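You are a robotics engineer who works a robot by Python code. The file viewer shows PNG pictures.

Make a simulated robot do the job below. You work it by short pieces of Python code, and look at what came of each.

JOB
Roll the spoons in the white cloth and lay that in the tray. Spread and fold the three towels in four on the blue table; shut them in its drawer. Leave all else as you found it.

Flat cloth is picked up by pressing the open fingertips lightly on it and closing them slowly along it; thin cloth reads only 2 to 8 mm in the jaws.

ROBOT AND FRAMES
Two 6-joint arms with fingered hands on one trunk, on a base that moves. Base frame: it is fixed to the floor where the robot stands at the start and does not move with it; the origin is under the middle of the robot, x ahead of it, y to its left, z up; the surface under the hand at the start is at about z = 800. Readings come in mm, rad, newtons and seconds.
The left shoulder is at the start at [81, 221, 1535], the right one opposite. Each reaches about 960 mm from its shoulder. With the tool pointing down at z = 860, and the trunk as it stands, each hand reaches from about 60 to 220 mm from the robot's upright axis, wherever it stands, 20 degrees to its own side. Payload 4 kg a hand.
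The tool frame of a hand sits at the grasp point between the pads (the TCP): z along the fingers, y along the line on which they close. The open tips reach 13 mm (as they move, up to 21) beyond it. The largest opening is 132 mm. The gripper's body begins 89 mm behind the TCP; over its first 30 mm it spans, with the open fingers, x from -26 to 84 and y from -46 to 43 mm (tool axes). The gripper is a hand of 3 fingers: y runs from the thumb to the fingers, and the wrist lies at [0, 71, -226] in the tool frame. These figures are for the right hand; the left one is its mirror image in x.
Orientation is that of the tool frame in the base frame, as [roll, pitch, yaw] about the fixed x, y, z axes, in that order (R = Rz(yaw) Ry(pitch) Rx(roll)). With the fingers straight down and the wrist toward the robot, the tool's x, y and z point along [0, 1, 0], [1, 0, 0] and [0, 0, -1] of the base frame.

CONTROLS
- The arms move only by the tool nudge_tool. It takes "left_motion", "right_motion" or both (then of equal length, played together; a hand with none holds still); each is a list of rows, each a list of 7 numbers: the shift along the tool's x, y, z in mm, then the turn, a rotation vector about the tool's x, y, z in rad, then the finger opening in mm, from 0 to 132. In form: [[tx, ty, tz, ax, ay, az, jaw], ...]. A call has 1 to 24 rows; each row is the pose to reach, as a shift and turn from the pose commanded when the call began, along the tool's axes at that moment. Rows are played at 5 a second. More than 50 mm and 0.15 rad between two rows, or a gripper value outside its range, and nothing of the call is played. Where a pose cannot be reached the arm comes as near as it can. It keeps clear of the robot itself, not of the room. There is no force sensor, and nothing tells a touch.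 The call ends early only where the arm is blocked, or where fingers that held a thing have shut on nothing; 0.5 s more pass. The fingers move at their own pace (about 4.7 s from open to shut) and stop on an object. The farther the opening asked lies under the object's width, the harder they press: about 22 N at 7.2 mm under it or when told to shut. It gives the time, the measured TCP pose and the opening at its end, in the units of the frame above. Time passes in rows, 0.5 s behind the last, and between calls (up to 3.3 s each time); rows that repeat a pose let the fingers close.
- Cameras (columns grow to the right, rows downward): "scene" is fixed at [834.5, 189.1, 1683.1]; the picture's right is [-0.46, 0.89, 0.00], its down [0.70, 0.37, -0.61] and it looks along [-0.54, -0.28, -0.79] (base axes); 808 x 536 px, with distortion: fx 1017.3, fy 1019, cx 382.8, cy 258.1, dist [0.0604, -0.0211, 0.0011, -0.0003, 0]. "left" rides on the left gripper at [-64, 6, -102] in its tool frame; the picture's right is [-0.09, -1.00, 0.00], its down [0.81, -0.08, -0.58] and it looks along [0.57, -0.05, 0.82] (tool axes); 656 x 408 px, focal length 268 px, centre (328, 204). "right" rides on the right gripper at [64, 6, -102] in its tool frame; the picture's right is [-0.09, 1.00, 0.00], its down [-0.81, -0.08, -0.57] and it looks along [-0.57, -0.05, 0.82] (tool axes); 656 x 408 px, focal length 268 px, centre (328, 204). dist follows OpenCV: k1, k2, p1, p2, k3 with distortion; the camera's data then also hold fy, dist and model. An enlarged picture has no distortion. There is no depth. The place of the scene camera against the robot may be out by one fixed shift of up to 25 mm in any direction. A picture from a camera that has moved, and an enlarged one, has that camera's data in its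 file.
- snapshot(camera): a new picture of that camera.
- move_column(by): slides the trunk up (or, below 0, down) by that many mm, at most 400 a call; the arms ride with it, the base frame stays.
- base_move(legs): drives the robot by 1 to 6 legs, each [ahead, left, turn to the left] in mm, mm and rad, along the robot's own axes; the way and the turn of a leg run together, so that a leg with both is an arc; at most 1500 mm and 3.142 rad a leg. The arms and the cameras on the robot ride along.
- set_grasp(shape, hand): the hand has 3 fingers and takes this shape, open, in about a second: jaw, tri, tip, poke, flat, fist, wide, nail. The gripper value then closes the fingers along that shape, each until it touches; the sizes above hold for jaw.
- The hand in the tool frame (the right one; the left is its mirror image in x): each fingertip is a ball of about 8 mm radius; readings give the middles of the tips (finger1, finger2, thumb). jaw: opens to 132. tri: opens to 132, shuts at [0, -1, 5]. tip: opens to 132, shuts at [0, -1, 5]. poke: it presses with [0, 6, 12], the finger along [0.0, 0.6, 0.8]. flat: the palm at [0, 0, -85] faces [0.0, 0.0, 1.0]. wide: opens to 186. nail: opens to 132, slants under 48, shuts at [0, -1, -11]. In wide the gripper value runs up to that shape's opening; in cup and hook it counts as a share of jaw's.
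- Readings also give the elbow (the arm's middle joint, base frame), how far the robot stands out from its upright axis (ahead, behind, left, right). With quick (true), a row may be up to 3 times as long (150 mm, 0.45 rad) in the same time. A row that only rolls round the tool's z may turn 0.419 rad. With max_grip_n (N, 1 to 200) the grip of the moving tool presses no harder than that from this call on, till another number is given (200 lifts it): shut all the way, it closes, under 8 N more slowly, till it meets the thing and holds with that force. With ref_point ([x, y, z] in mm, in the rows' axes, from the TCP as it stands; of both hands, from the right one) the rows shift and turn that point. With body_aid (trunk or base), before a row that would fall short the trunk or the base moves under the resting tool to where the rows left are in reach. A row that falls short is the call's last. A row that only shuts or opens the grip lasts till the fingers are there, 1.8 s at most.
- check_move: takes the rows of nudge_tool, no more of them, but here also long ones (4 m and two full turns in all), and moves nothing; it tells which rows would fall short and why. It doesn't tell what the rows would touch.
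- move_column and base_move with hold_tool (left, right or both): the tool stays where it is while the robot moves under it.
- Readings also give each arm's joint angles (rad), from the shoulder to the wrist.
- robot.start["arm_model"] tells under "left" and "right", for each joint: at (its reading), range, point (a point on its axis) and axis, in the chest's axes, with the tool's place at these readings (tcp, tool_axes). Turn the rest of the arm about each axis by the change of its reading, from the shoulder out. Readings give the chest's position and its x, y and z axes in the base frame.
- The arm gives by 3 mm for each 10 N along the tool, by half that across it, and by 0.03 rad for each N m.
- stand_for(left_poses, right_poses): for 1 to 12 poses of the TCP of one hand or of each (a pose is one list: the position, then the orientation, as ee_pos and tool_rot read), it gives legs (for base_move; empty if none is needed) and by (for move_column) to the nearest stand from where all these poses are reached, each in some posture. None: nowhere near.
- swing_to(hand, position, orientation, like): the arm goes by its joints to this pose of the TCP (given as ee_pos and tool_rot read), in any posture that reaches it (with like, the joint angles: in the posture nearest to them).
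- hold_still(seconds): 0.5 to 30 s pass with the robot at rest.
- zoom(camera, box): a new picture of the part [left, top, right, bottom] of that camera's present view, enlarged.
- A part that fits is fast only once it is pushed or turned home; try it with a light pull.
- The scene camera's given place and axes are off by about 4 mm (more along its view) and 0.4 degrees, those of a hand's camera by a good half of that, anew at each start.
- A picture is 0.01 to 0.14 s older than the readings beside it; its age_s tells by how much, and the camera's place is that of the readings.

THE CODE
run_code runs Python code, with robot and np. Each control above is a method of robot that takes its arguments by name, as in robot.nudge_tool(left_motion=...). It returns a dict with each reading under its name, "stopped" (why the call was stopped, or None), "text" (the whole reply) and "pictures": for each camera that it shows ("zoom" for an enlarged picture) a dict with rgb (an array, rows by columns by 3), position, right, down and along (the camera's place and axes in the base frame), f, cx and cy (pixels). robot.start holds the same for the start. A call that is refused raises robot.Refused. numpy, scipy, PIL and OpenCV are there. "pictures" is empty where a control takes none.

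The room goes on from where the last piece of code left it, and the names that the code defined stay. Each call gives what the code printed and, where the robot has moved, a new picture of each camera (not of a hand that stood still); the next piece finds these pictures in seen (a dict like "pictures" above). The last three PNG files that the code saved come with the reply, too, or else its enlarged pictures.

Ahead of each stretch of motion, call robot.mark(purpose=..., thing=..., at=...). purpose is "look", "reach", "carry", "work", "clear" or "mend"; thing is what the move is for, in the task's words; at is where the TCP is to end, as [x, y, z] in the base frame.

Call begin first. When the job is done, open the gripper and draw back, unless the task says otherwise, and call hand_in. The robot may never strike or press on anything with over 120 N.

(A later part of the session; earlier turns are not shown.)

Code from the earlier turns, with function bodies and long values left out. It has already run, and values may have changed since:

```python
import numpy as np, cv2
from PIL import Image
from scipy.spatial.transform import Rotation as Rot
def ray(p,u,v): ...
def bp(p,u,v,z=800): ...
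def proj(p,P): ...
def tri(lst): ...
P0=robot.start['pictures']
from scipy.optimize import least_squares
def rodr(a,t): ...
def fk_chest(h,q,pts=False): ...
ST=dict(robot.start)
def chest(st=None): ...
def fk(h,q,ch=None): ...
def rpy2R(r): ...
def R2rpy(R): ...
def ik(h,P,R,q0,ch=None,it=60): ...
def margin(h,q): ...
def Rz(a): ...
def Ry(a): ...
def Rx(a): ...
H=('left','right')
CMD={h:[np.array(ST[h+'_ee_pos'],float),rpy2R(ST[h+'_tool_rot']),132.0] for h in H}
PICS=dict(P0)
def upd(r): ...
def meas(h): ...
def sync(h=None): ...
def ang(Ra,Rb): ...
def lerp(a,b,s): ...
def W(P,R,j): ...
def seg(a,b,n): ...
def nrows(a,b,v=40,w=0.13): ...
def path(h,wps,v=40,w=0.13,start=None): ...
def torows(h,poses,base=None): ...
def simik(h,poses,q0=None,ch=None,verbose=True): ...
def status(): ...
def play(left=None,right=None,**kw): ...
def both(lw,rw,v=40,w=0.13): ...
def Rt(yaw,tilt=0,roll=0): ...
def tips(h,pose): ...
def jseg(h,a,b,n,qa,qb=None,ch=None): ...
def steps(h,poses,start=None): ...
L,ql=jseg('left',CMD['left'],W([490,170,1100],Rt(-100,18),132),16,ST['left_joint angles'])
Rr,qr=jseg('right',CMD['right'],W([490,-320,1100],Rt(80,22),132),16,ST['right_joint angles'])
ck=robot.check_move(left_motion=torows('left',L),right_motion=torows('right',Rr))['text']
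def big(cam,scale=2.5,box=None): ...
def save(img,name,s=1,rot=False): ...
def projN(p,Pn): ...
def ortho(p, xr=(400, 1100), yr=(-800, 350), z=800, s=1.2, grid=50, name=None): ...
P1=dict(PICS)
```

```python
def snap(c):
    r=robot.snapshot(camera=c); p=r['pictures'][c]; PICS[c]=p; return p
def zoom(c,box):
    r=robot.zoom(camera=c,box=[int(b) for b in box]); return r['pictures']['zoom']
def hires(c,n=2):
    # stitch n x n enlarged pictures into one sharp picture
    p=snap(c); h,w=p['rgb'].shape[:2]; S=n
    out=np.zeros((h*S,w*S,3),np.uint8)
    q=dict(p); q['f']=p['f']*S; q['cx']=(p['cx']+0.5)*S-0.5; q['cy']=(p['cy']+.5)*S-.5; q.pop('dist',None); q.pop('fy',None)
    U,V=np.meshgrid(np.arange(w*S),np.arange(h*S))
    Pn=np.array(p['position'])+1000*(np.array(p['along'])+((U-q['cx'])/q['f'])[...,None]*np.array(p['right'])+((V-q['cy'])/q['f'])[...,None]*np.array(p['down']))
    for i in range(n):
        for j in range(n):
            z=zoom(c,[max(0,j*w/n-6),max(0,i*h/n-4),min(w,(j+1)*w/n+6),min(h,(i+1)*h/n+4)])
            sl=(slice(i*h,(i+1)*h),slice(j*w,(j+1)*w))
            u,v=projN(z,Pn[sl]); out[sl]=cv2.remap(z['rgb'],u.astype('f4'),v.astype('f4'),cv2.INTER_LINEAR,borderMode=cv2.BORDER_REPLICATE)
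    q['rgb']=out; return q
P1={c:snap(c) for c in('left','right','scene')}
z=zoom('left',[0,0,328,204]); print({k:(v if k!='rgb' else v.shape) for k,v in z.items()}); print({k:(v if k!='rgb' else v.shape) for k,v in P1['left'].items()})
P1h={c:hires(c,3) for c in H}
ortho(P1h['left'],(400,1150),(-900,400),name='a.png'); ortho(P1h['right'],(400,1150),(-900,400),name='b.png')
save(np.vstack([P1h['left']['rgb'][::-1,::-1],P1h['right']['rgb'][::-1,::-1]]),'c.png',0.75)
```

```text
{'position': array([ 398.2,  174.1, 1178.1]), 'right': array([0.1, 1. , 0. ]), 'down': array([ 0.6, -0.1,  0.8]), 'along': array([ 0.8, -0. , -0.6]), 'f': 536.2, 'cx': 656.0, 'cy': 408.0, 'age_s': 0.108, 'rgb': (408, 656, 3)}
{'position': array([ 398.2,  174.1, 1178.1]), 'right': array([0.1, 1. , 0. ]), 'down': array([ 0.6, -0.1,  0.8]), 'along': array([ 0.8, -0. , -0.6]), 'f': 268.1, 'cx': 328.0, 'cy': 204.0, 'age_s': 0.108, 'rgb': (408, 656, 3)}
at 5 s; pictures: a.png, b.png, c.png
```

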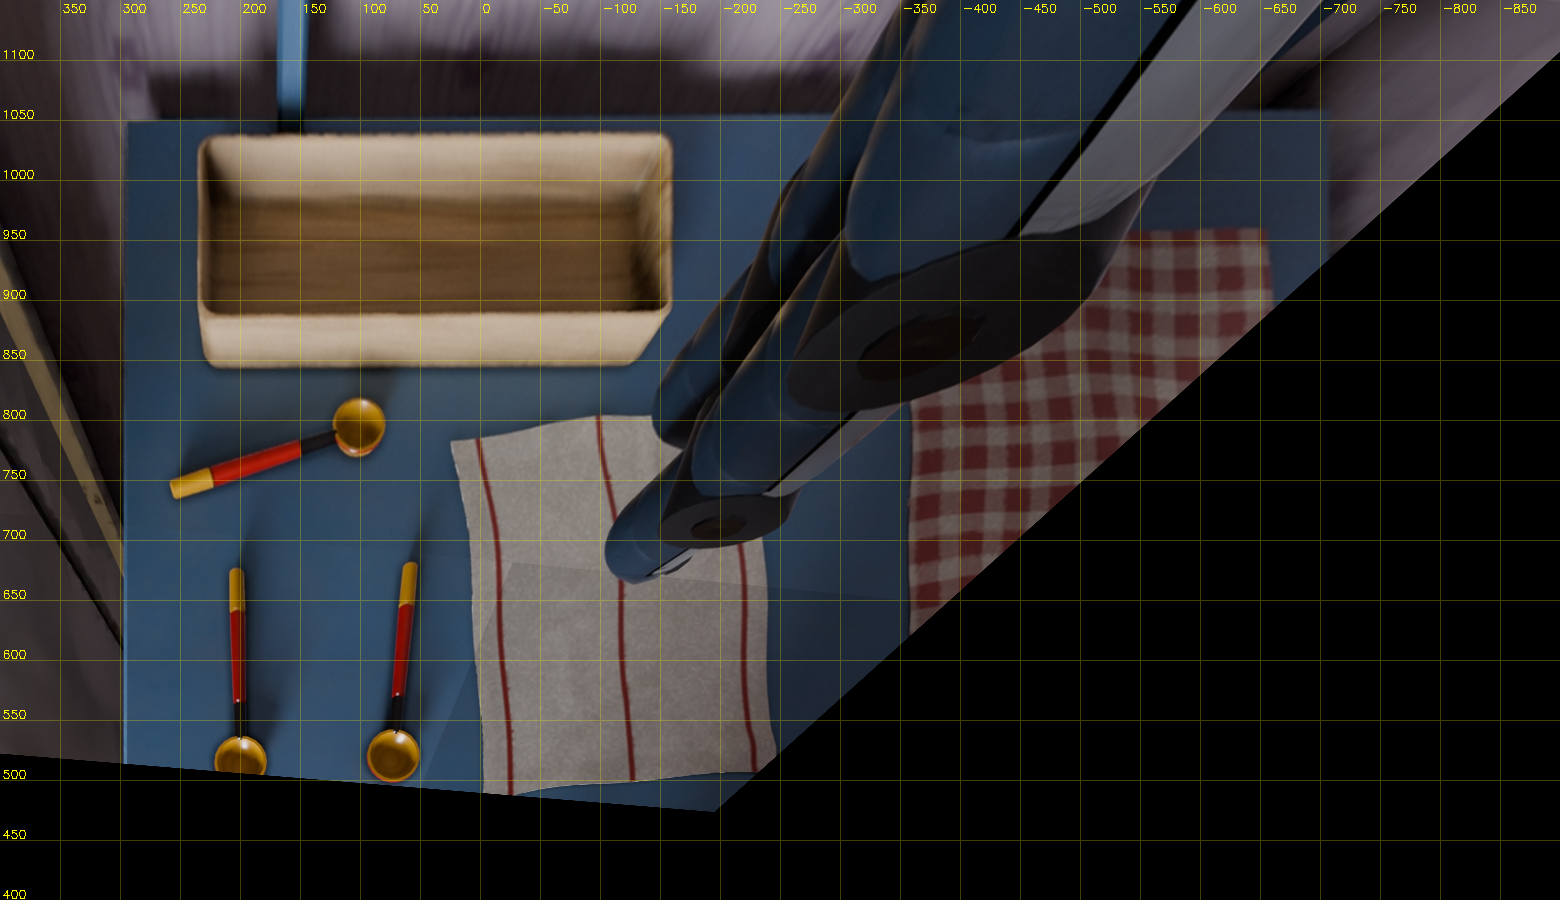

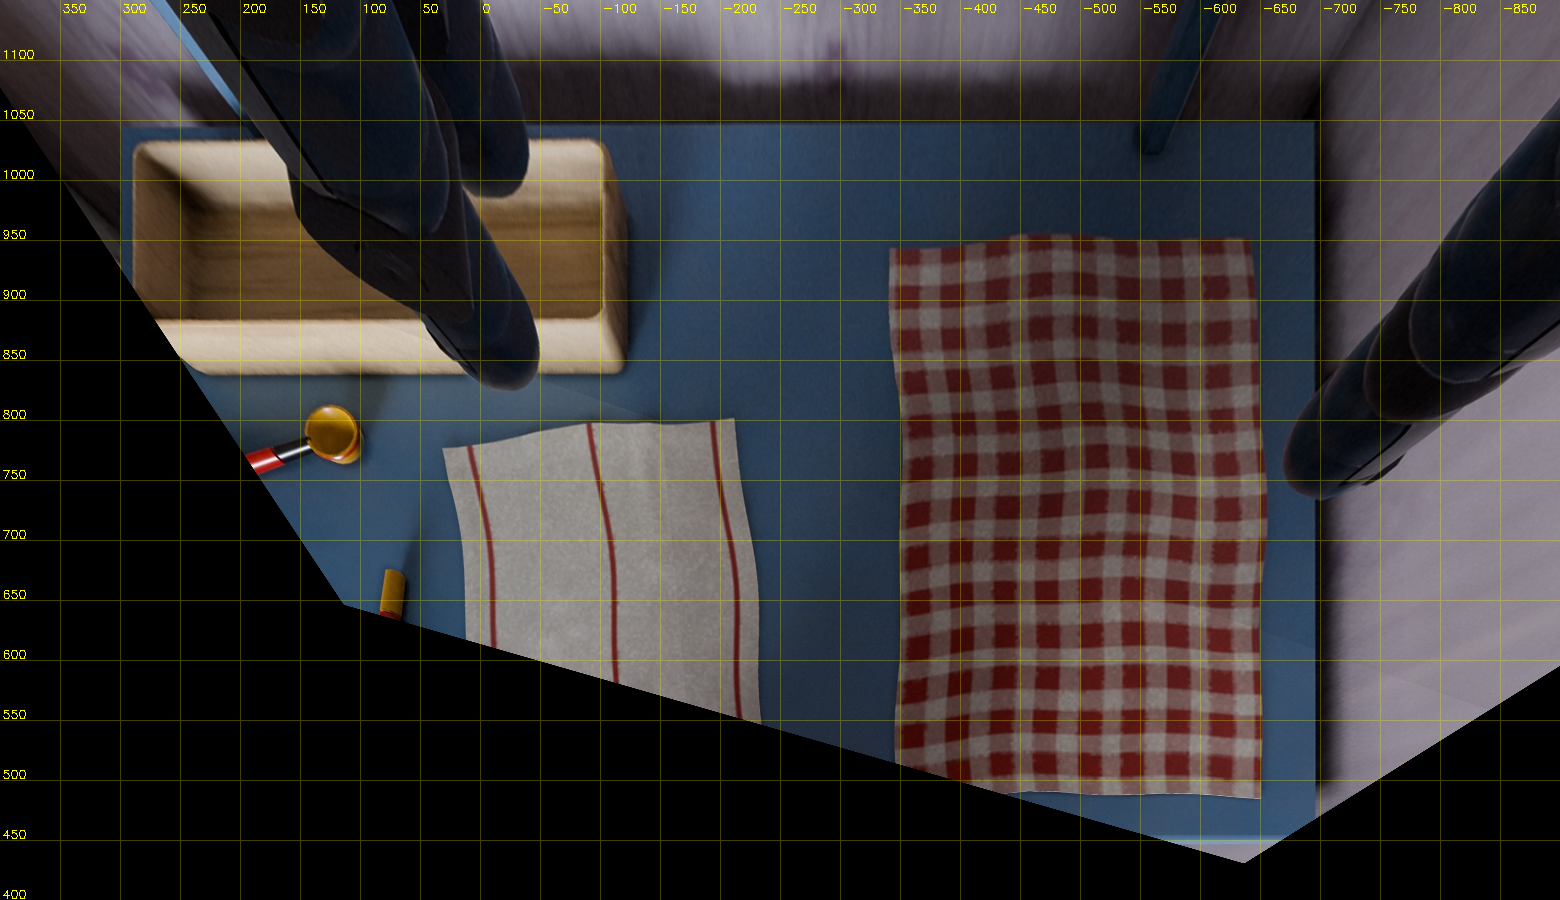

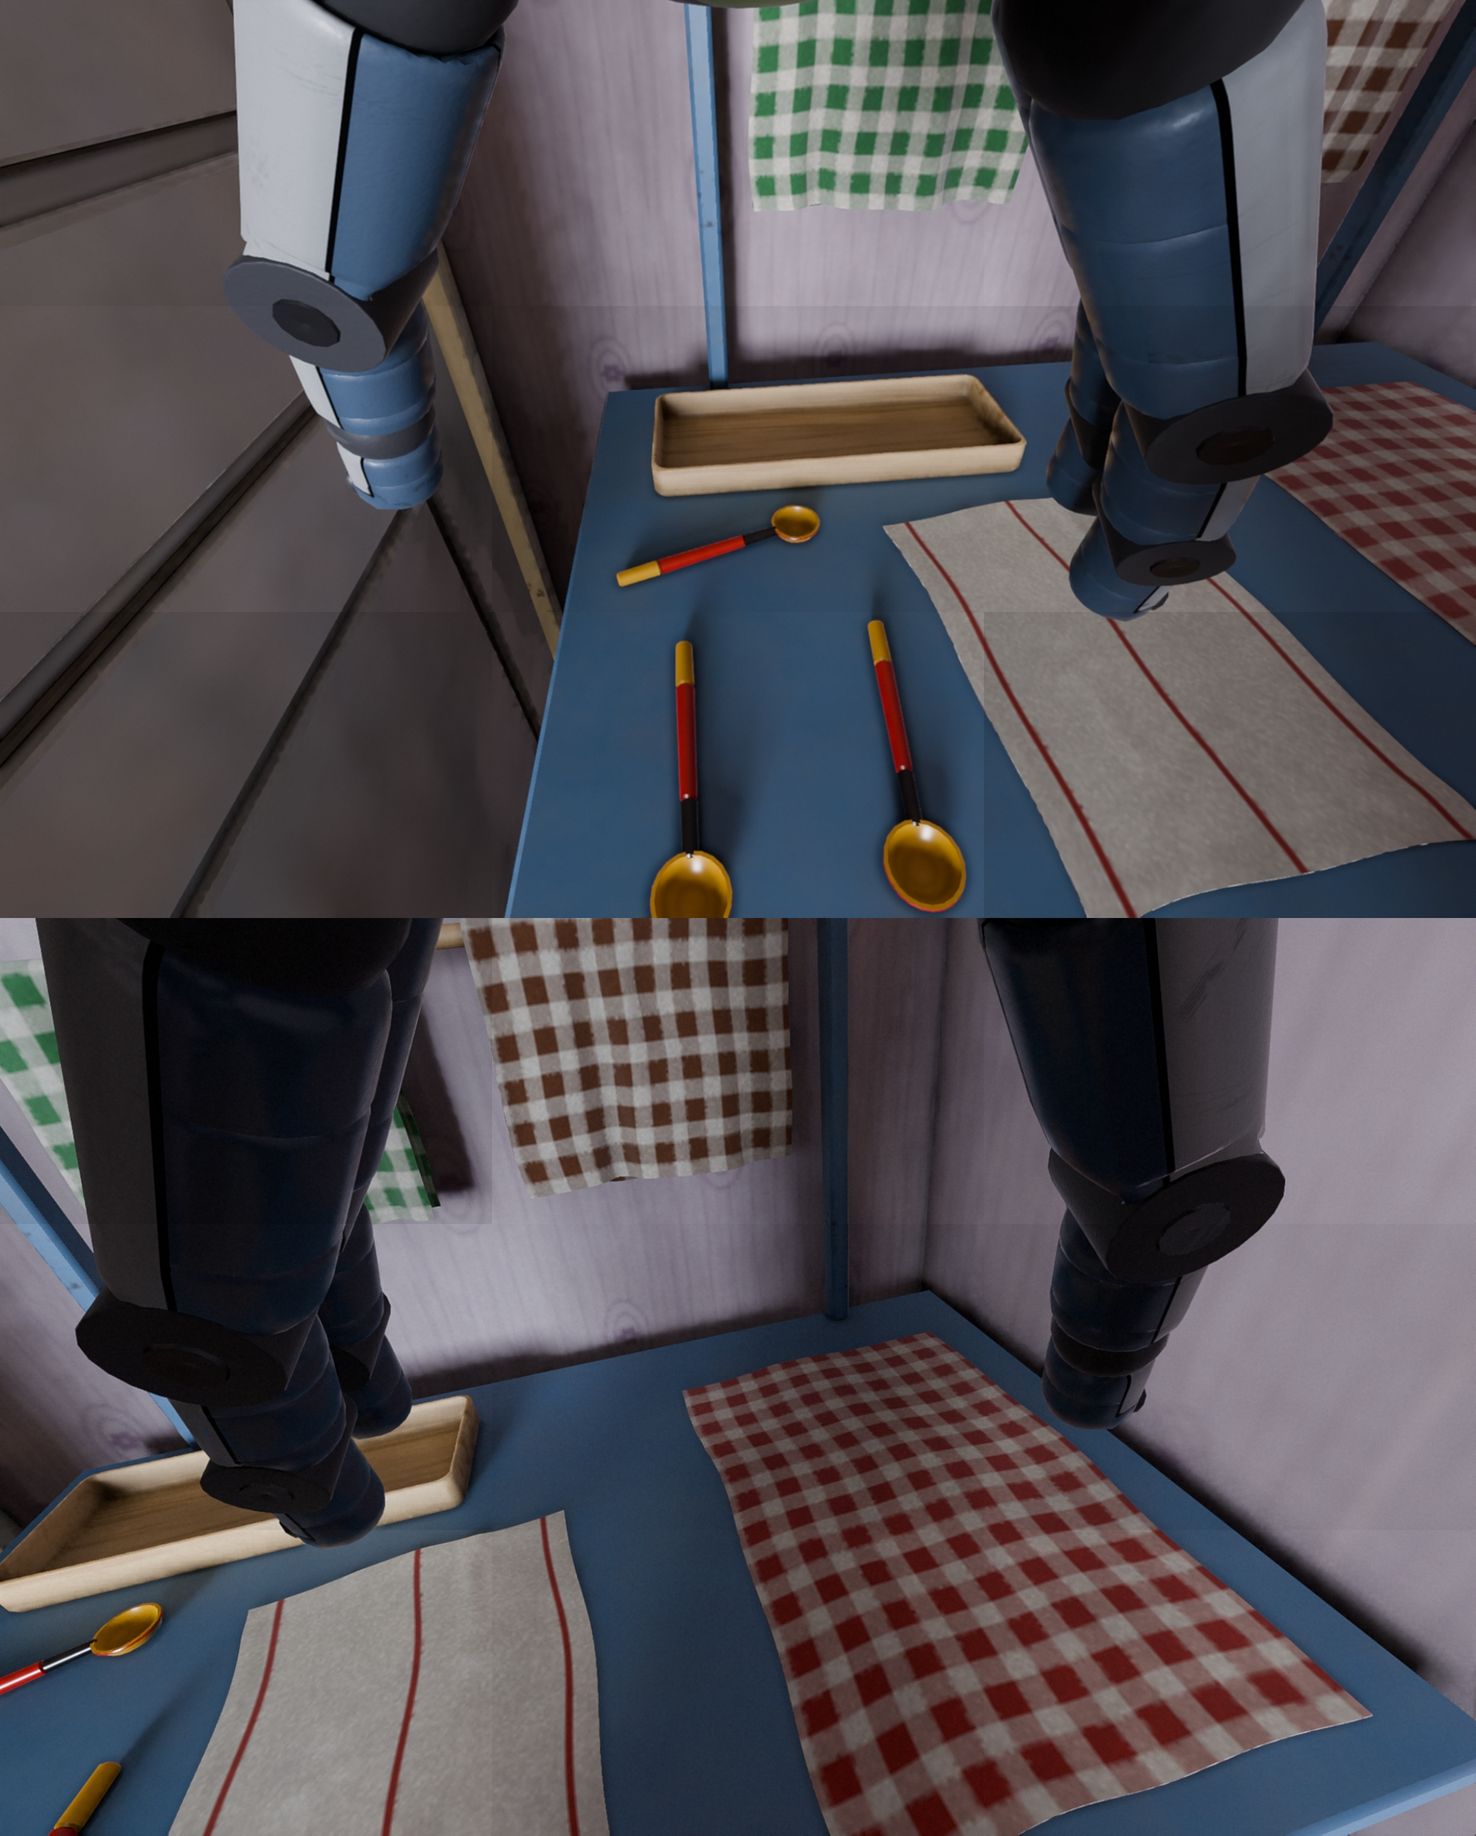

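```python
sc=snap('scene')
def bpy(p,u,v,y):
    o,d=ray(p,u,v); return o+d*(y-o[1])/d[1]
def bpx(p,u,v,x):
    o,d=ray(p,u,v); return o+d*(x-o[0])/d[0]
print('cloth corner scene',bp(sc,136,401),'chk',bp(sc,59,337))
for z in (760,775,790):
    print(z,'front top corner',bp(sc,340,162,z),'side top front',bp(sc,331,180,z),'side top at table',bp(sc,190,372,z),'left side',bp(sc,680,372,z),bp(sc,612,535,z))
for z in (680,700,720):
    print(z,'floor corner',bp(sc,340,218,z),bp(sc,222,388,z),bp(sc,677,350,z))
for x in (-150,-100,-50,0,50):
    print(x,'col',bpx(P0['scene'],545,0,x),bpx(P0['scene'],665,0,x),bpx(P0['scene'],495,0,x))
shi=hires('scene',2)
im=shi['rgb'].astype(float)/255
save((im**0.55*255).astype('u1'),'a.png')
# hand camera views of the drawer at the start
for n,(u,v) in dict(r_top_out=(350,162),r_top_out2=(0,191),r_floor=(350,114),r_floor2=(0,146)).items():
    print(n,[bp(P0['right'],u,v,z) for z in (770,750,700,680)])
for n,(u,v) in dict(l_top_out=(338,181),l_top_out2=(655,197),l_floor=(345,136),l_floor2=(640,160)).items():
    print(n,[bp(P0['left'],u,v,z) for z in (770,750,700,680)])
```

```text
cloth corner scene [ 498.6 -260.7  800. ] chk [ 473.4 -375.4  800. ]
760 front top corner [  92.3 -258.1  760. ] side top front [ 123.5 -253.3  760. ] side top at table [ 429.1 -251.6  760. ] left side [190.2 205.1 760. ] [392.8 202.2 760. ]
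775 front top corner [ 104.4 -250.8  775. ] side top front [ 135.1 -246.1  775. ] side top at table [ 435.7 -244.4  775. ] left side [200.7 204.8 775. ] [400. 202. 775.]
790 front top corner [ 116.4 -243.5  790. ] side top front [ 146.7 -238.9  790. ] side top at table [ 442.2 -237.2  790. ] left side [211.1 204.6 790. ] [407.2 201.8 790. ]
680 floor corner [ 113.8 -249.2  680. ] [ 394.8 -245.8  680. ] [107.2 194.5 680. ]
700 floor corner [ 128.1 -240.5  700. ] [ 403.6 -237.1  700. ] [121.7 194.4 700. ]
720 floor corner [ 142.5 -231.8  720. ] [ 412.3 -228.4  720. ] [136.2 194.3 720. ]
-150 col [-150.  -102.5  893.1] [-150.    36.5  942.7] [-150.  -166.4  870.2]
-100 col [-100.   -87.7  933.2] [-100.    44.3  980.3] [-100.  -148.4  911.5]
-50 col [-50.  -72.9 973.4] [ -50.    52.  1017.9] [ -50.  -130.3  952.8]
0 col [   0.   -58.1 1013.5] [   0.    59.8 1055.5] [   0.  -112.3  994. ]
50 col [  50.   -43.3 1053.6] [  50.    67.5 1093.1] [  50.   -94.2 1035.3]
r_top_out [array([ 450.1, -232.2,  770. ]), array([ 451.1, -242.2,  750. ]), array([ 453.5, -267.1,  700. ]), array([ 454.4, -277. ,  680. ])]
r_top_out2 [array([ 222.9, -232.3,  770. ]), array([ 193.1, -242.3,  750. ]), array([ 118.6, -267.2,  700. ]), array([  88.8, -277.2,  680. ])]
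r_floor [array([ 451.4, -203.4,  770. ]), array([ 452.5, -209.5,  750. ]), array([ 455.3, -224.7,  700. ]), array([ 456.4, -230.7,  680. ])]
r_floor2 [array([ 247.4, -203.4,  770. ]), array([ 220.9, -209.5,  750. ]), array([ 154.6, -224.6,  700. ]), array([ 128.1, -230.7,  680. ])]
l_top_out [array([447.9, 205.9, 770. ]), array([445.9, 217.4, 750. ]), array([440.9, 246.2, 700. ]), array([438.9, 257.8, 680. ])]
l_top_out2 [array([217.5, 197.3, 770. ]), array([187. , 207.8, 750. ]), array([110.6, 234. , 700. ]), array([ 80. , 244.5, 680. ])]
l_floor [array([447.3, 173.2, 770. ]), array([445.3, 180.7, 750. ]), array([440.1, 199.4, 700. ]), array([438. , 206.9, 680. ])]
l_floor2 [array([250.9, 171. , 770. ]), array([224.4, 178.2, 750. ]), array([158.4, 196.2, 700. ]), array([132. , 203.4, 680. ])]
at 5 s; pictures: a.png
```

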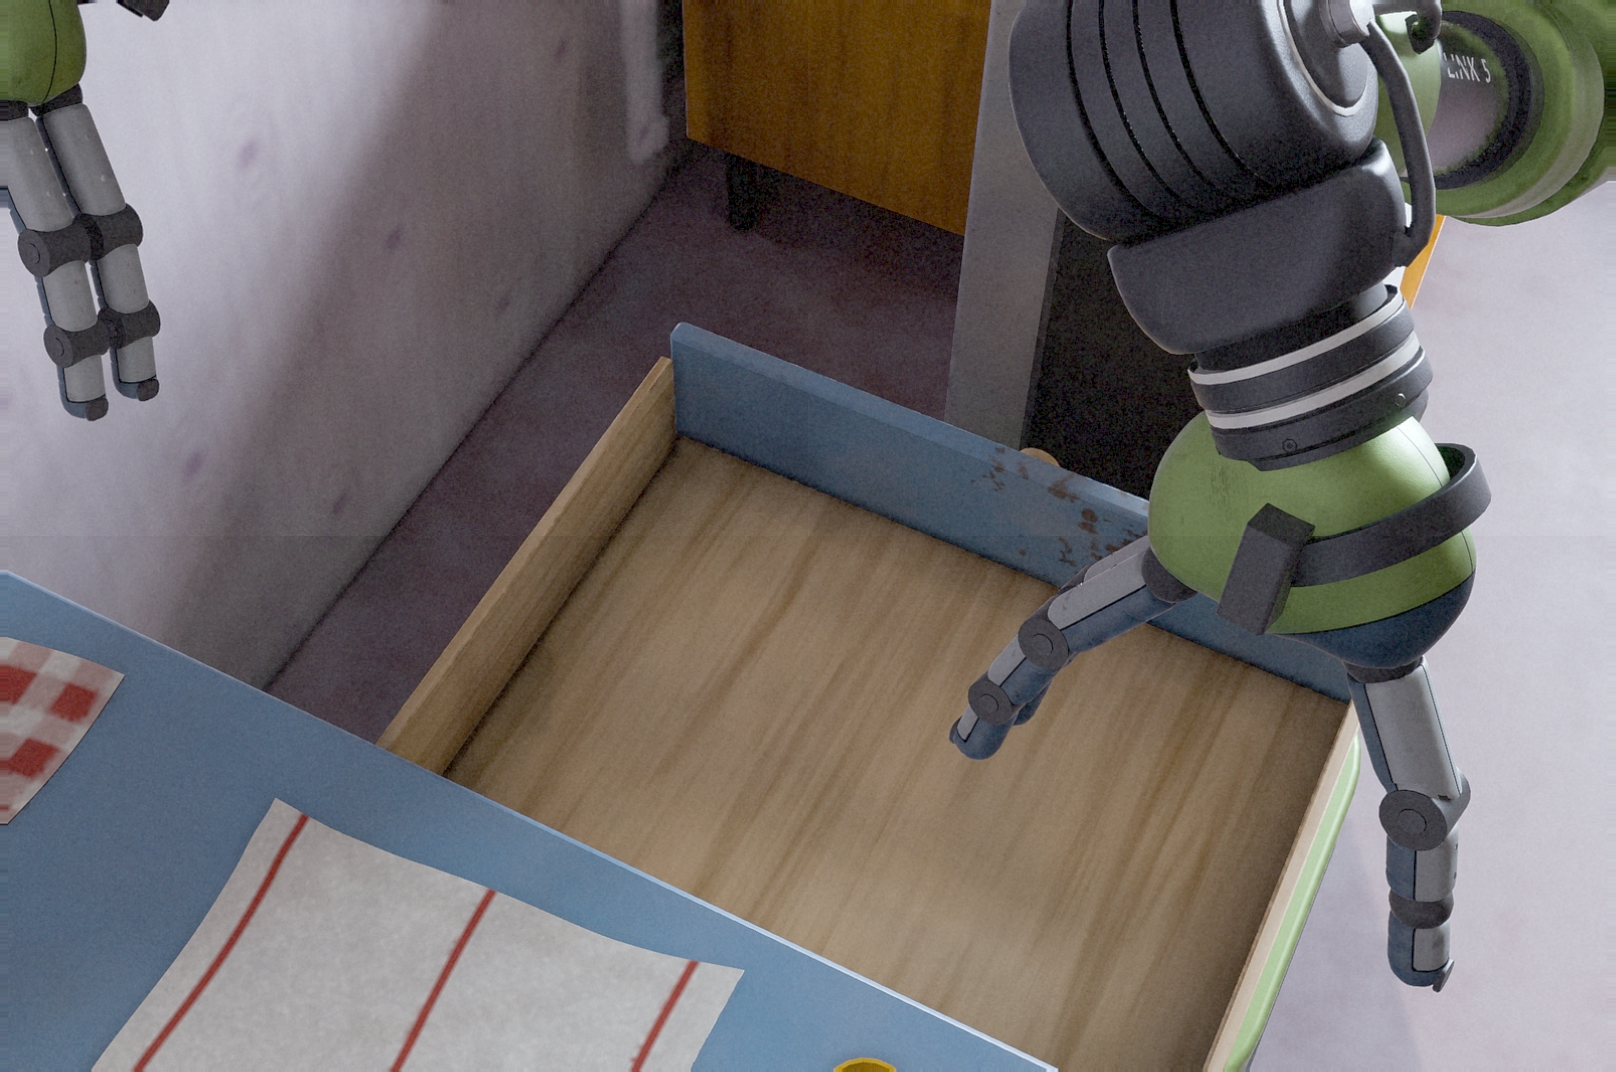

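```python
def gam(im,g=0.6): return ((im/255.)**g*255).astype('u1')
zs=[zoom('left',[280,130,400,205]),zoom('right',[560,50,656,110]),zoom('left',[200,0,400,140]),zoom('scene',[460,190,580,270])]
ZS=zs
for z in zs: print(z['rgb'].shape,z['f'],z['cx'],z['cy'])
def tile(ims,nc=2):
    h=max(i.shape[0] for i in ims); w=max(i.shape[1] for i in ims); nr=(len(ims)+nc-1)//nc
    o=np.zeros((h*nr,w*nc,3),'u1')
    for k,i in enumerate(ims): o[(k//nc)*h:(k//nc)*h+i.shape[0],(k%nc)*w:(k%nc)*w+i.shape[1]]=i
    return o
save(tile([gam(z['rgb']) for z in zs]),'a.png')
save(gam(P1h['right']['rgb']),'b.png',2/3*1.2)
save(gam(P1h['left']['rgb']),'c.png',2/3*1.2)
```

```text
(408, 656, 3) 1458.4 262.7 402.6
(408, 656, 3) 1823.0 -1574.4 1047.2
(408, 656, 3) 781.3 409.6 594.5
(539, 808, 3) 6858.4 -519.6 458.3
at 5 s; pictures: a.png, b.png, c.png
```

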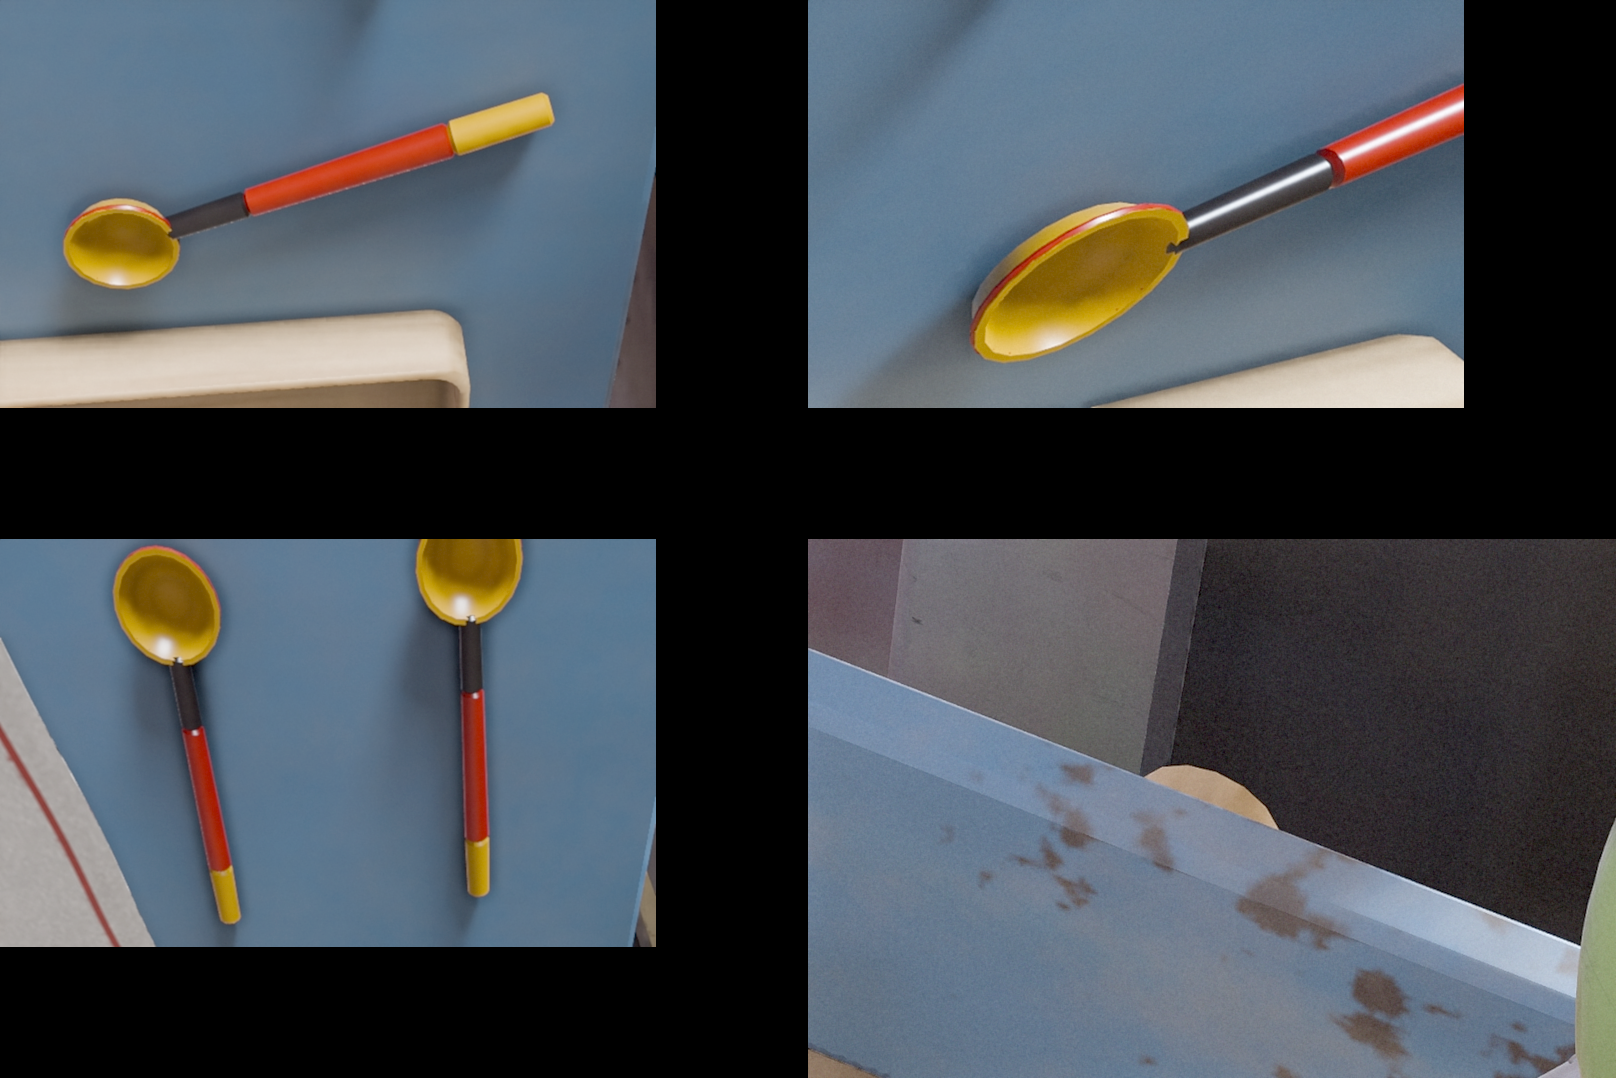

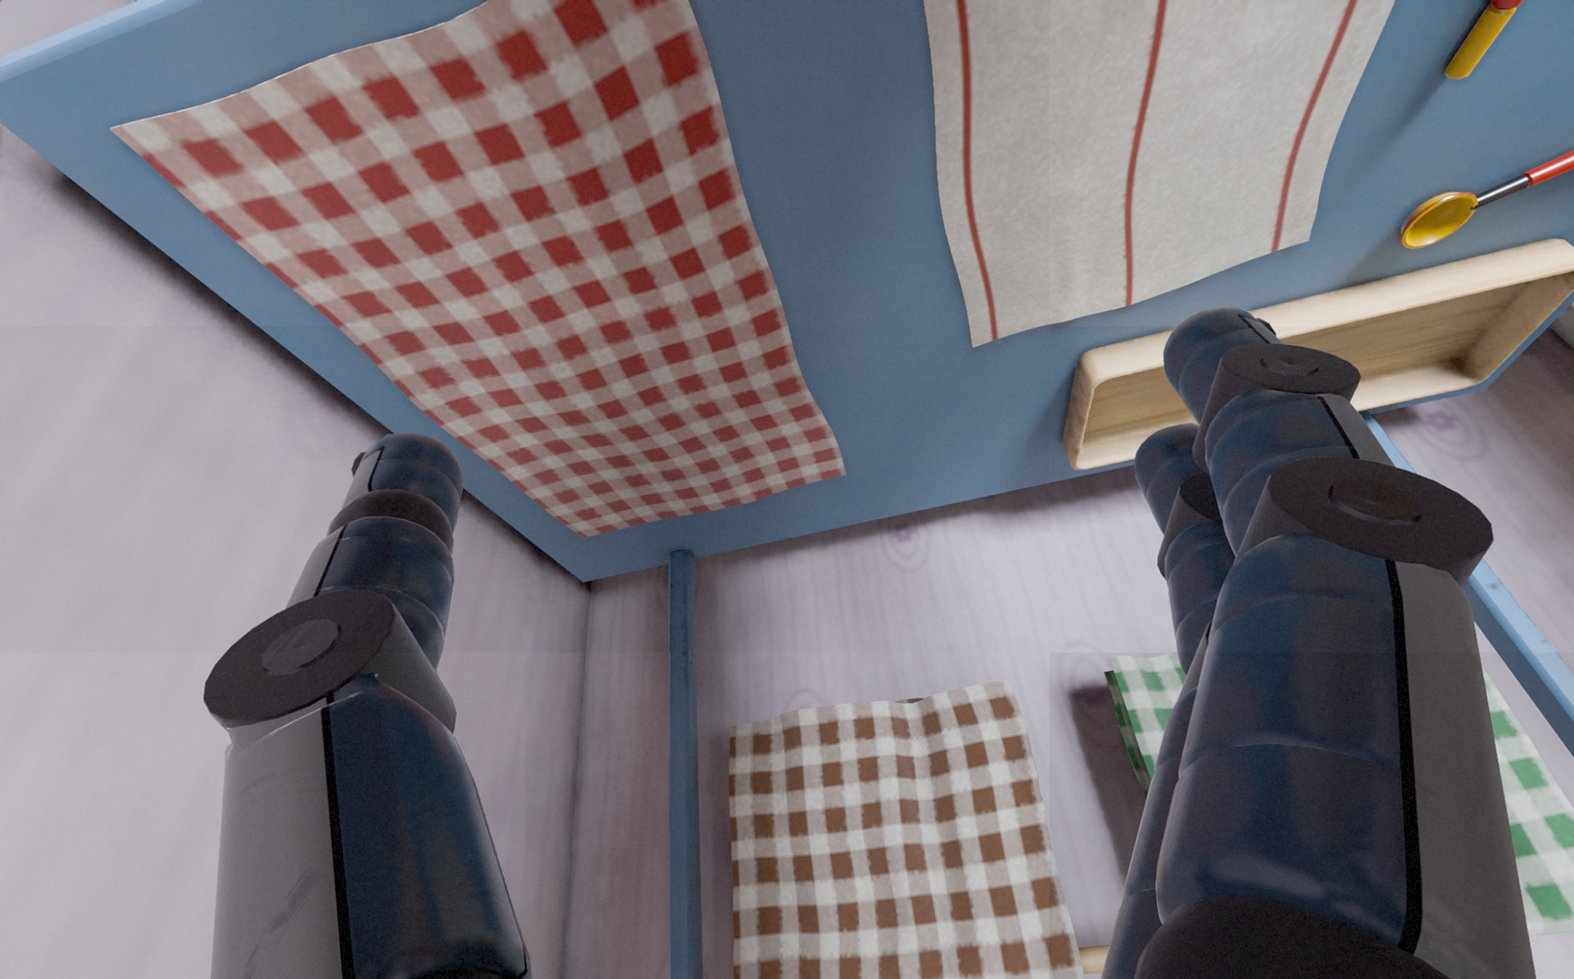

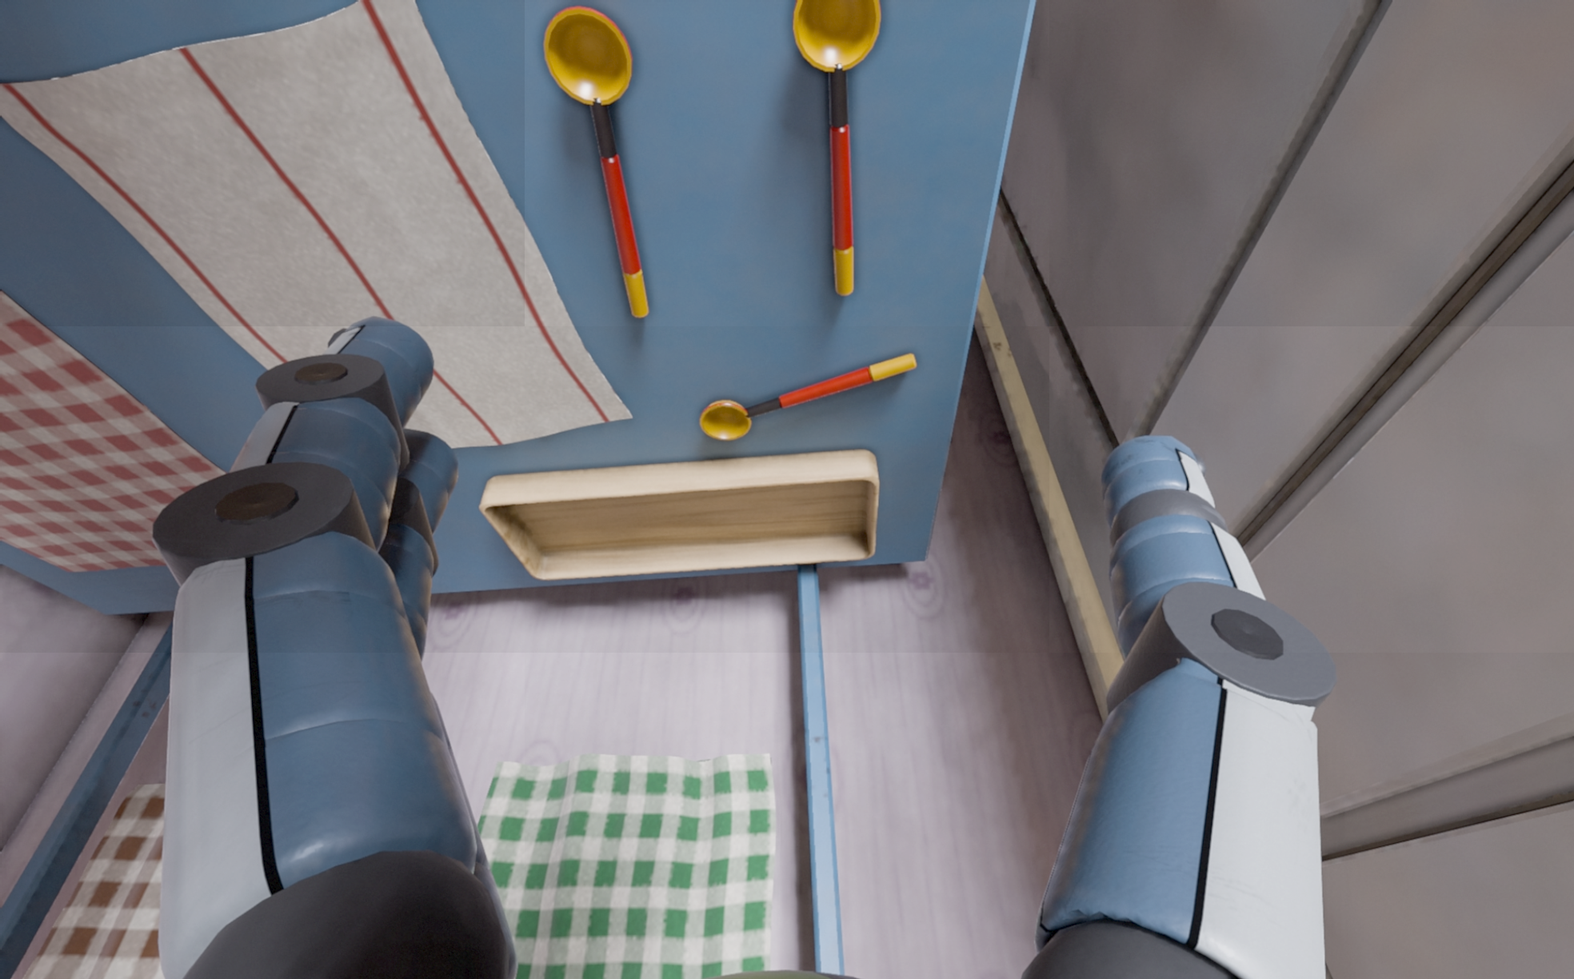

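```python
pl,pr=P1['left'],P1['right']; k=2.4
C=dict(wFL=((632,418),(1309,241)),ws1=((606,421),(1275,251)),ws2=((500,444),(1129,305)),sp1end=((640,316),(1456,78)),redFR=((77,572),(585,536)),tabFR=((107,613),(585,582)),greenR=((503,762),(1115,656)),brownR=((135,786),(730,727)),trayFR=((540,578),(1078,469)),trayNR=((484,506),(1094,384)),trayNL=((877,480),(1572,275)))
for n,(a,b) in C.items():
    X,e=tri([(pl,a[0]/k,a[1]/k),(pr,b[0]/k,b[1]/k)]); print(n,X,round(e[0],1))
print('neck',tri([(ZS[0],170,235),(ZS[1],362,248)]))
print('red/black',tri([(ZS[0],247,204),(ZS[1],1332-808,167)]))
print('brown L',bpx(pr,1005/k,683/k,1015),'green L',bpx(pl,770/k,754/k,1015),'rail',bpx(pr,1095/k,960/k,1030))
print('wall corner',[bpx(pr,590/k,590/k,x) for x in (1060,1100,1140)],[bpx(pl,148/k,615/k,x) for x in (1060,1100,1140)])
# scene: fingertips
for h in H:
    P,R=meas(h); print(h,[ (P+R@np.array(t)).round(1).tolist() for t in ST[h+'_fingertips']],[ (proj(sc,P+R@np.array(t))*2).round().tolist() for t in ST[h+'_fingertips']])
for n,(u,v) in dict(s3=(305,816),s2=(492,892),s1=(696,964),c=(274,800),cl=(743,971),red=(124,675)).items(): print(n,bp(sc,u/2,v/2,802))
for n,(u,v) in dict(s3=(5,85),s2=(183,49)).items(): print(n,bp(pl,u/k,v/k,802))
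print(bp(P0['right'],458,198,802),bp(P0['right'],464,166,802),bp(P0['right'],398,319,802))
```

```text
wFL [773.7  28.  807.2] 2.0
ws1 [775.2   5.9 807.2] 2.0
ws2 [794.1 -92.  806.9] 2.0
sp1end [669.5  62.2 812.2] 2.5
redFR [ 955.3 -638.6  801.3] 3.0
tabFR [1045.3 -687.8  805.7] 1.0
greenR [1018.1 -137.4 1008. ] 1.4
brownR [1021.  -502.6 1012.9] 1.2
trayFR [ 970.  -118.6  838.1] 1.4
trayNR [ 843.5 -121.1  835.6] 1.2
trayNL [851.8 229.4 830. ] 0.8
neck (array([769.9, 123.2, 817.3]), [np.float64(2.1401498143943662), np.float64(2.1401498143946736)])
red/black (array([758.6, 151.5, 815.8]), [np.float64(2.34376753535918), np.float64(2.343767535359334)])
brown L [1015.  -237.2 1014.9] green L [1015.   116.8 1014.8] rail [1030.  -228.  1222.1]
wall corner [array([1060. , -688.9,  809. ]), array([1100. , -712. ,  787.3]), array([1140. , -735.1,  765.5])] [array([1060. , -650. ,  804.6]), array([1100. , -699.8,  782. ]), array([1140. , -749.6,  759.5])]
left [[467.3, 99.0, 1088.0], [491.0, 94.4, 1095.1], [503.1, 243.0, 1100.9]] [[1029.0, 733.0], [991.0, 771.0], [1426.0, 990.0]]
right [[492.3, -244.5, 1096.4], [514.2, -248.1, 1105.3], [478.5, -393.6, 1091.6]] [[167.0, 412.0], [116.0, 433.0], [-111.0, 266.0]]
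s3 [ 498.3 -240.8  802. ]
s2 [ 491.1 -137.6  802. ]
s1 [478.6 -33.3 802. ]
c [ 498.  -259.5  802. ]
cl [471.6 -12.2 802. ]
red [ 473.3 -371.   802. ]
s3 [ 507.2 -227.2  802. ]
s2 [ 499.6 -125.   802. ]
[ 503.6 -242.   802. ] [ 503.  -223.4  802. ] [ 479.1 -350.2  802. ]
at 5 s; pictures: none, as the robot has not moved
```

```python
obs=[([467.3,99.0,1088.0],(1020,703)),([491.0,94.4,1095.1],(978,738)),([503.1,243.0,1100.9],(1418,968)),([492.3,-244.5,1096.4],(136,379)),([514.2,-248.1,1105.3],(84,397)),
([503.5,-224,803],(305,816)),([503,-241.5,803],(274,800)),([497,-123,803],(492,892)),([479,-350,803],(124,675))]
def adj(p,x):
    q=dict(p); R=Rot.from_rotvec(x[3:]).as_matrix(); q['position']=np.array(p['position'])+x[:3]
    for a in('right','down','along'): q[a]=R@np.array(p[a])
    return q
def res(x): 
    q=adj(sc,x); return np.r_[np.concatenate([proj(q,P)-np.array(uv)/2 for P,uv in obs])/2,x[:3]/15,x[3:]/0.007]
o=least_squares(res,np.zeros(6)); SCX=o.x; print(o.x[:3],np.degrees(o.x[3:]).round(2).tolist(),o.fun)
s2=adj(sc,SCX)
for x in (-150,-100,-50,0):
    print(x,'col',bpx(s2,545,0,x),bpx(s2,665,0,x),bpx(s2,495,0,x),bpx(s2,510,222,x),bpx(s2,598,255,x))
for z in (765,775):
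    print(z,'front top corner',bp(s2,340,162,z),'side top front',bp(s2,331,180,z),'side top at table',bp(s2,190,372,z),'left side',bp(s2,680,372,z),bp(s2,612,535,z))
for z in (680,690,700):
    print(z,'floor corner',bp(s2,340,218,z),bp(s2,222,388,z),bp(s2,677,350,z))
print('knob',[bp(s2,520,224,z) for z in (730,740,750)])
print('edge',bp(s2,0,288,803),bp(s2,520,535,803))
print('wall foot',bp(s2,135,345,0),bp(s2,335,80,0),'base edge',[bp(s2,680,375,z) for z in (150,250,350)],[bp(s2,625,535,z) for z in (150,250,350)])
```

```text
[ -3.7   2.6 -17.6] [0.28, -0.07, -0.03] [-0.9  0.3 -0.3  1.   0.7 -0.9  0.2 -0.5  0.1  0.1 -0.1 -0.1  0.2 -0.  -0.1  0.3  0.3 -0.  -0.2  0.2 -1.2  0.7 -0.2 -0.1]
-150 col [-150.   -94.8  875.1] [-150.    43.6  925.2] [-150.  -158.4  851.9] [-150.   -93.4  454.9] [-150.    49.1  457.6]
-100 col [-100.   -80.2  915.4] [-100.    51.1  962.9] [-100.  -140.6  893.4] [-100.   -78.9  516.6] [-100.    56.4  519.1]
-50 col [-50.  -65.6 955.7] [ -50.    58.7 1000.7] [ -50.  -122.7  934.9] [-50.  -64.3 578.3] [-50.   63.7 580.7]
0 col [  0. -51. 996.] [   0.    66.2 1038.4] [   0.  -104.9  976.4] [  0.  -49.8 640.1] [  0.   70.9 642.3]
765 front top corner [ 110.2 -238.4  765. ] side top front [ 140.5 -233.8  765. ] side top at table [ 437.4 -232.5  765. ] left side [204.  211.9 765. ] [401.4 209.  765. ]
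775 front top corner [ 118.2 -233.6  775. ] side top front [ 148.2 -229.1  775. ] side top at table [ 441.8 -227.8  775. ] left side [211.  211.7 775. ] [406.2 208.8 775. ]
680 floor corner [ 125.9 -232.6  680. ] [ 401.  -229.5  680. ] [118.3 202.  680. ]
690 floor corner [ 133.1 -228.3  690. ] [ 405.4 -225.2  690. ] [125.5 201.9 690. ]
700 floor corner [ 140.2 -224.   700. ] [ 409.8 -221.   700. ] [132.7 201.8 700. ]
knob [array([ 70.2, -16.9, 730. ]), array([ 78.3, -14.6, 740. ]), array([ 86.4, -12.4, 750. ])]
edge [ 460.  -445.2  803. ] [457.4 136.9 803. ]
wall foot [ 101.6 -720.5    0. ] [-728.2 -742.6    0. ] base edge [array([-218.3,  227.5,  150. ]), array([-149.1,  225.2,  250. ]), array([-79.8, 222.8, 350. ])] [array([ 98.7, 238.6, 150. ]), array([147. , 235.5, 250. ]), array([195.3, 232.4, 350. ])]
at 5 s; pictures: none, as the robot has not moved
```

```python
def CH(bx,by,dz): return np.array([bx+5.0,by,1534.6+dz]),np.array([[1,0,0.0024],[0,1,0],[-0.0024,0,1]])
def ikall(h,P,R,ch):
    # all wrist branches, best margin first
    sg=1 if h=='right' else -1; out=[]
    for q0 in ([0,0.3,0,1.1,0,-1.6,0],[0,0.3,0,1.1,-.7,-1.3,-1.6],[0,0.3,0,1.1,.7,-1.3,1.6],[0,0.4,0,1.1,-0.4,-.6,-2.6],[0,0.4,0,1.1,.4,-.6,2.6],[0,.6,0,.8,2.2,.7,0.5],[0,.6,0,.8,-2.2,.7,-0.5]):
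        q,ep,er=ik(h,P,R,q0,ch,40)
        if ep<1 and er<0.005 and not any(np.abs(q-o).max()<0.05 for o in out): out.append(q)
    return sorted(out,key=lambda q:-margin(h,q))
def best(h,P,R,ch,neg=True):
    o=[q for q in ikall(h,P,R,ch) if q[5]<0 or not neg]
    return o[0] if o else None
def table(poses,stands):
    for st in stands:
        s=''
        for n,(h,P,R) in poses.items():
            q=best(h,P,R,CH(*st)); s+=' %s:%s'%(n,'--  ' if q is None else '%.2f'%margin(h,q))
        print(st,s)
poses=dict(s1=('left',[590,69,815],Rt(-95)),s2=('left',[585,205,815],Rt(-90)),s3=('left',[755,165,815],Rt(-162)),p0=('left',[580,-110,825],Rt(5,0)),p12=('left',[580,-110,825],Rt(5,12)),p12up=('left',[580,-110,880],Rt(5,20)),p3=('left',[580,-110,820],Rt(-175)),
 nl=('left',[490,-10,815],Rt(-170)),nr=('right',[510,-230,815],Rt(160)),fl=('left',[770,15,815],Rt(-170)),fr=('right',[790,-200,815],Rt(160)))
table(poses,[(0,0,0),(80,0,0),(80,0,-50),(80,-80,0),(80,-80,-50),(80,-80,-100),(80,-80,-150),(110,-160,0),(110,-160,-70),(110,-160,-140)])
```

```text
(0, 0, 0)  s1:--   s2:0.51 s3:--   p0:--   p12:--   p12up:0.27 p3:--   nl:0.97 nr:0.47 fl:--   fr:--  
(80, 0, 0)  s1:0.48 s2:0.54 s3:--   p0:--   p12:--   p12up:0.36 p3:0.78 nl:1.03 nr:0.48 fl:--   fr:--  
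(80, 0, -50)  s1:0.33 s2:0.40 s3:0.59 p0:--   p12:0.33 p12up:0.20 p3:0.95 nl:0.90 nr:0.41 fl:--   fr:0.36
(80, -80, 0)  s1:0.53 s2:0.64 s3:--   p0:--   p12:0.38 p12up:0.26 p3:0.90 nl:0.88 nr:0.82 fl:--   fr:--  
(80, -80, -50)  s1:0.39 s2:0.52 s3:0.37 p0:0.13 p12:0.19 p12up:0.11 p3:0.78 nl:0.78 nr:0.72 fl:0.49 fr:--  
(80, -80, -100)  s1:0.27 s2:0.40 s3:0.29 p0:--   p12:0.03 p12up:--   p3:0.69 nl:0.70 nr:0.64 fl:0.47 fr:0.68
(80, -80, -150)  s1:0.16 s2:0.29 s3:0.24 p0:--   p12:--   p12up:--   p3:0.62 nl:0.60 nr:0.57 fl:0.39 fr:0.57
(110, -160, 0)  s1:0.59 s2:0.76 s3:0.18 p0:0.15 p12:0.24 p12up:0.17 p3:0.72 nl:0.65 nr:1.01 fl:0.49 fr:--  
(110, -160, -70)  s1:0.42 s2:0.59 s3:0.08 p0:--   p12:0.02 p12up:--   p3:0.59 nl:0.54 nr:0.84 fl:0.29 fr:0.51
(110, -160, -140)  s1:0.26 s2:0.43 s3:0.04 p0:--   p12:--   p12up:--   p3:0.50 nl:0.45 nr:0.63 fl:0.21 fr:0.74
at 5 s; pictures: none, as the robot has not moved
```

```python
TIPZ=[]
def rec():
    for h in H: TIPZ.append((ST[h+'_shape'],ST[h+'_opening'],ST[h+'_fingertips']))
def base(legs,**kw):
    r=robot.base_move(legs=legs,**kw); upd(r); sync(); print('base',r['stopped'],ST['robot x, y, heading']); return r
def column(by,**kw):
    r=robot.move_column(by=by,**kw); upd(r); sync(); print('column',r['stopped'],ST['chest position']); return r
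def check(left=None,right=None,show=True):
    ok=True
    for h,T in(('left',left),('right',right)):
        if T:
            qs,w=simik(h,T,verbose=show); st=steps(h,T)
            if w[0]>1.5 or w[1]>0.01 or w[3]>0.45 or st[0]>49.5 or st[1]>0.149: ok=False; print('BAD',h,w,st)
    return ok
def go(left=None,right=None,**kw):
    assert check(left,right)
    r=play(left,right,**kw); rec(); status(); return r
robot.mark(purpose='reach',thing='first spoon',at=[590,69,890])
base([[70,-80,0]]); column(-50); status()
L=path('left',[W([588,69,890],Rt(-95),40)],v=25)
go(L); print(ST['left_fingertips'])
```

```text
base None [68.1, -78.8, -0.0]
column None [71.5, -79.6, 1484.7]
left [ 557.5   90.2 1050.8] cmd [ 557.5   90.2 1050.8] dang 0.000 open 131.9 q [-0.356, 0.002, 0.0, 2.138, -0.841, -1.866, -1.648]
right [ 557.3 -399.6 1051.3] cmd [ 557.3 -399.6 1051.3] dang 0.000 open 132.1 q [0.089, -0.028, 0.0, 2.183, -0.681, -1.784, -1.623]
t 8.1 base [68.0, -78.7, -0.0] chest [71.5, -79.6, 1484.7]
left n 7 err 0.0 0.000 margin 0.15 maxstep 0.12 q [-0.32, 0.2, 0.0, 1.45, -0.69, -1.78, -1.45]
left [588.4  69.3 889.7] cmd [588.  69. 890.] dang 0.004 open 44.3 q [-0.319, 0.192, 0.0, 1.468, -0.695, -1.784, -1.443]
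right [ 557.6 -399.7 1050.9] cmd [ 557.3 -399.6 1051.3] dang 0.001 open 132.1 q [0.089, -0.03, 0.0, 2.183, -0.679, -1.784, -1.623]
t 10.1 base [68.0, -78.7, -0.0] chest [72.5, -80.0, 1484.7]
[[-11.7, 29.9, 5.2], [11.4, 29.2, 4.8], [-0.7, -30.1, 4.5]]
at 10 s; pictures: scene, right, left
```

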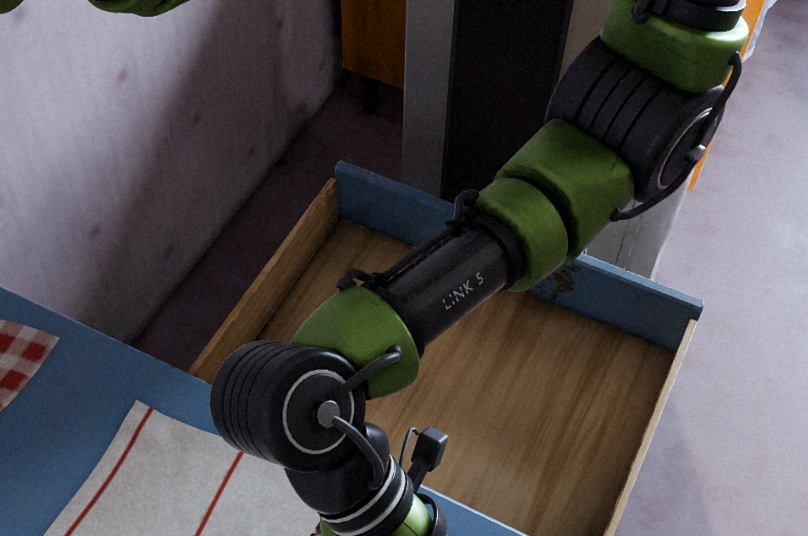

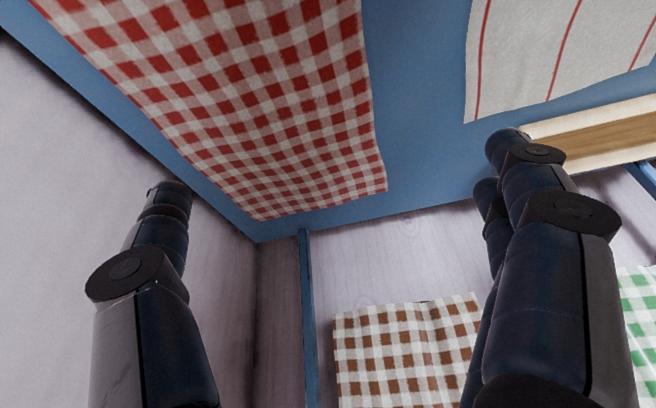

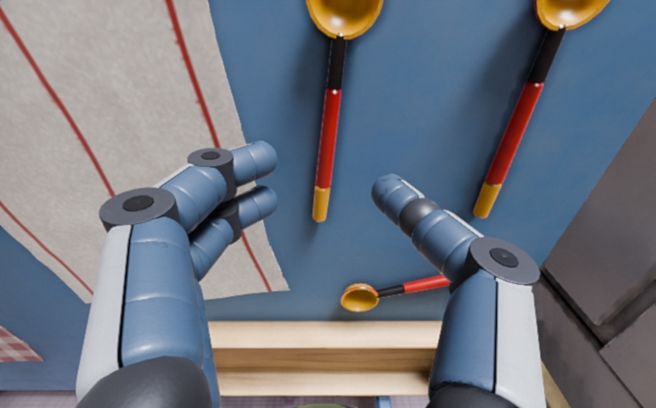

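```python
P2={c:snap(c) for c in H}; P2h={c:hires(c,3) for c in H}
save(gam(P2h['left']['rgb']),'a.png',0.8); save(gam(P2h['right']['rgb']),'b.png',0.8)
```

```text
at 10 s; pictures: a.png, b.png
```

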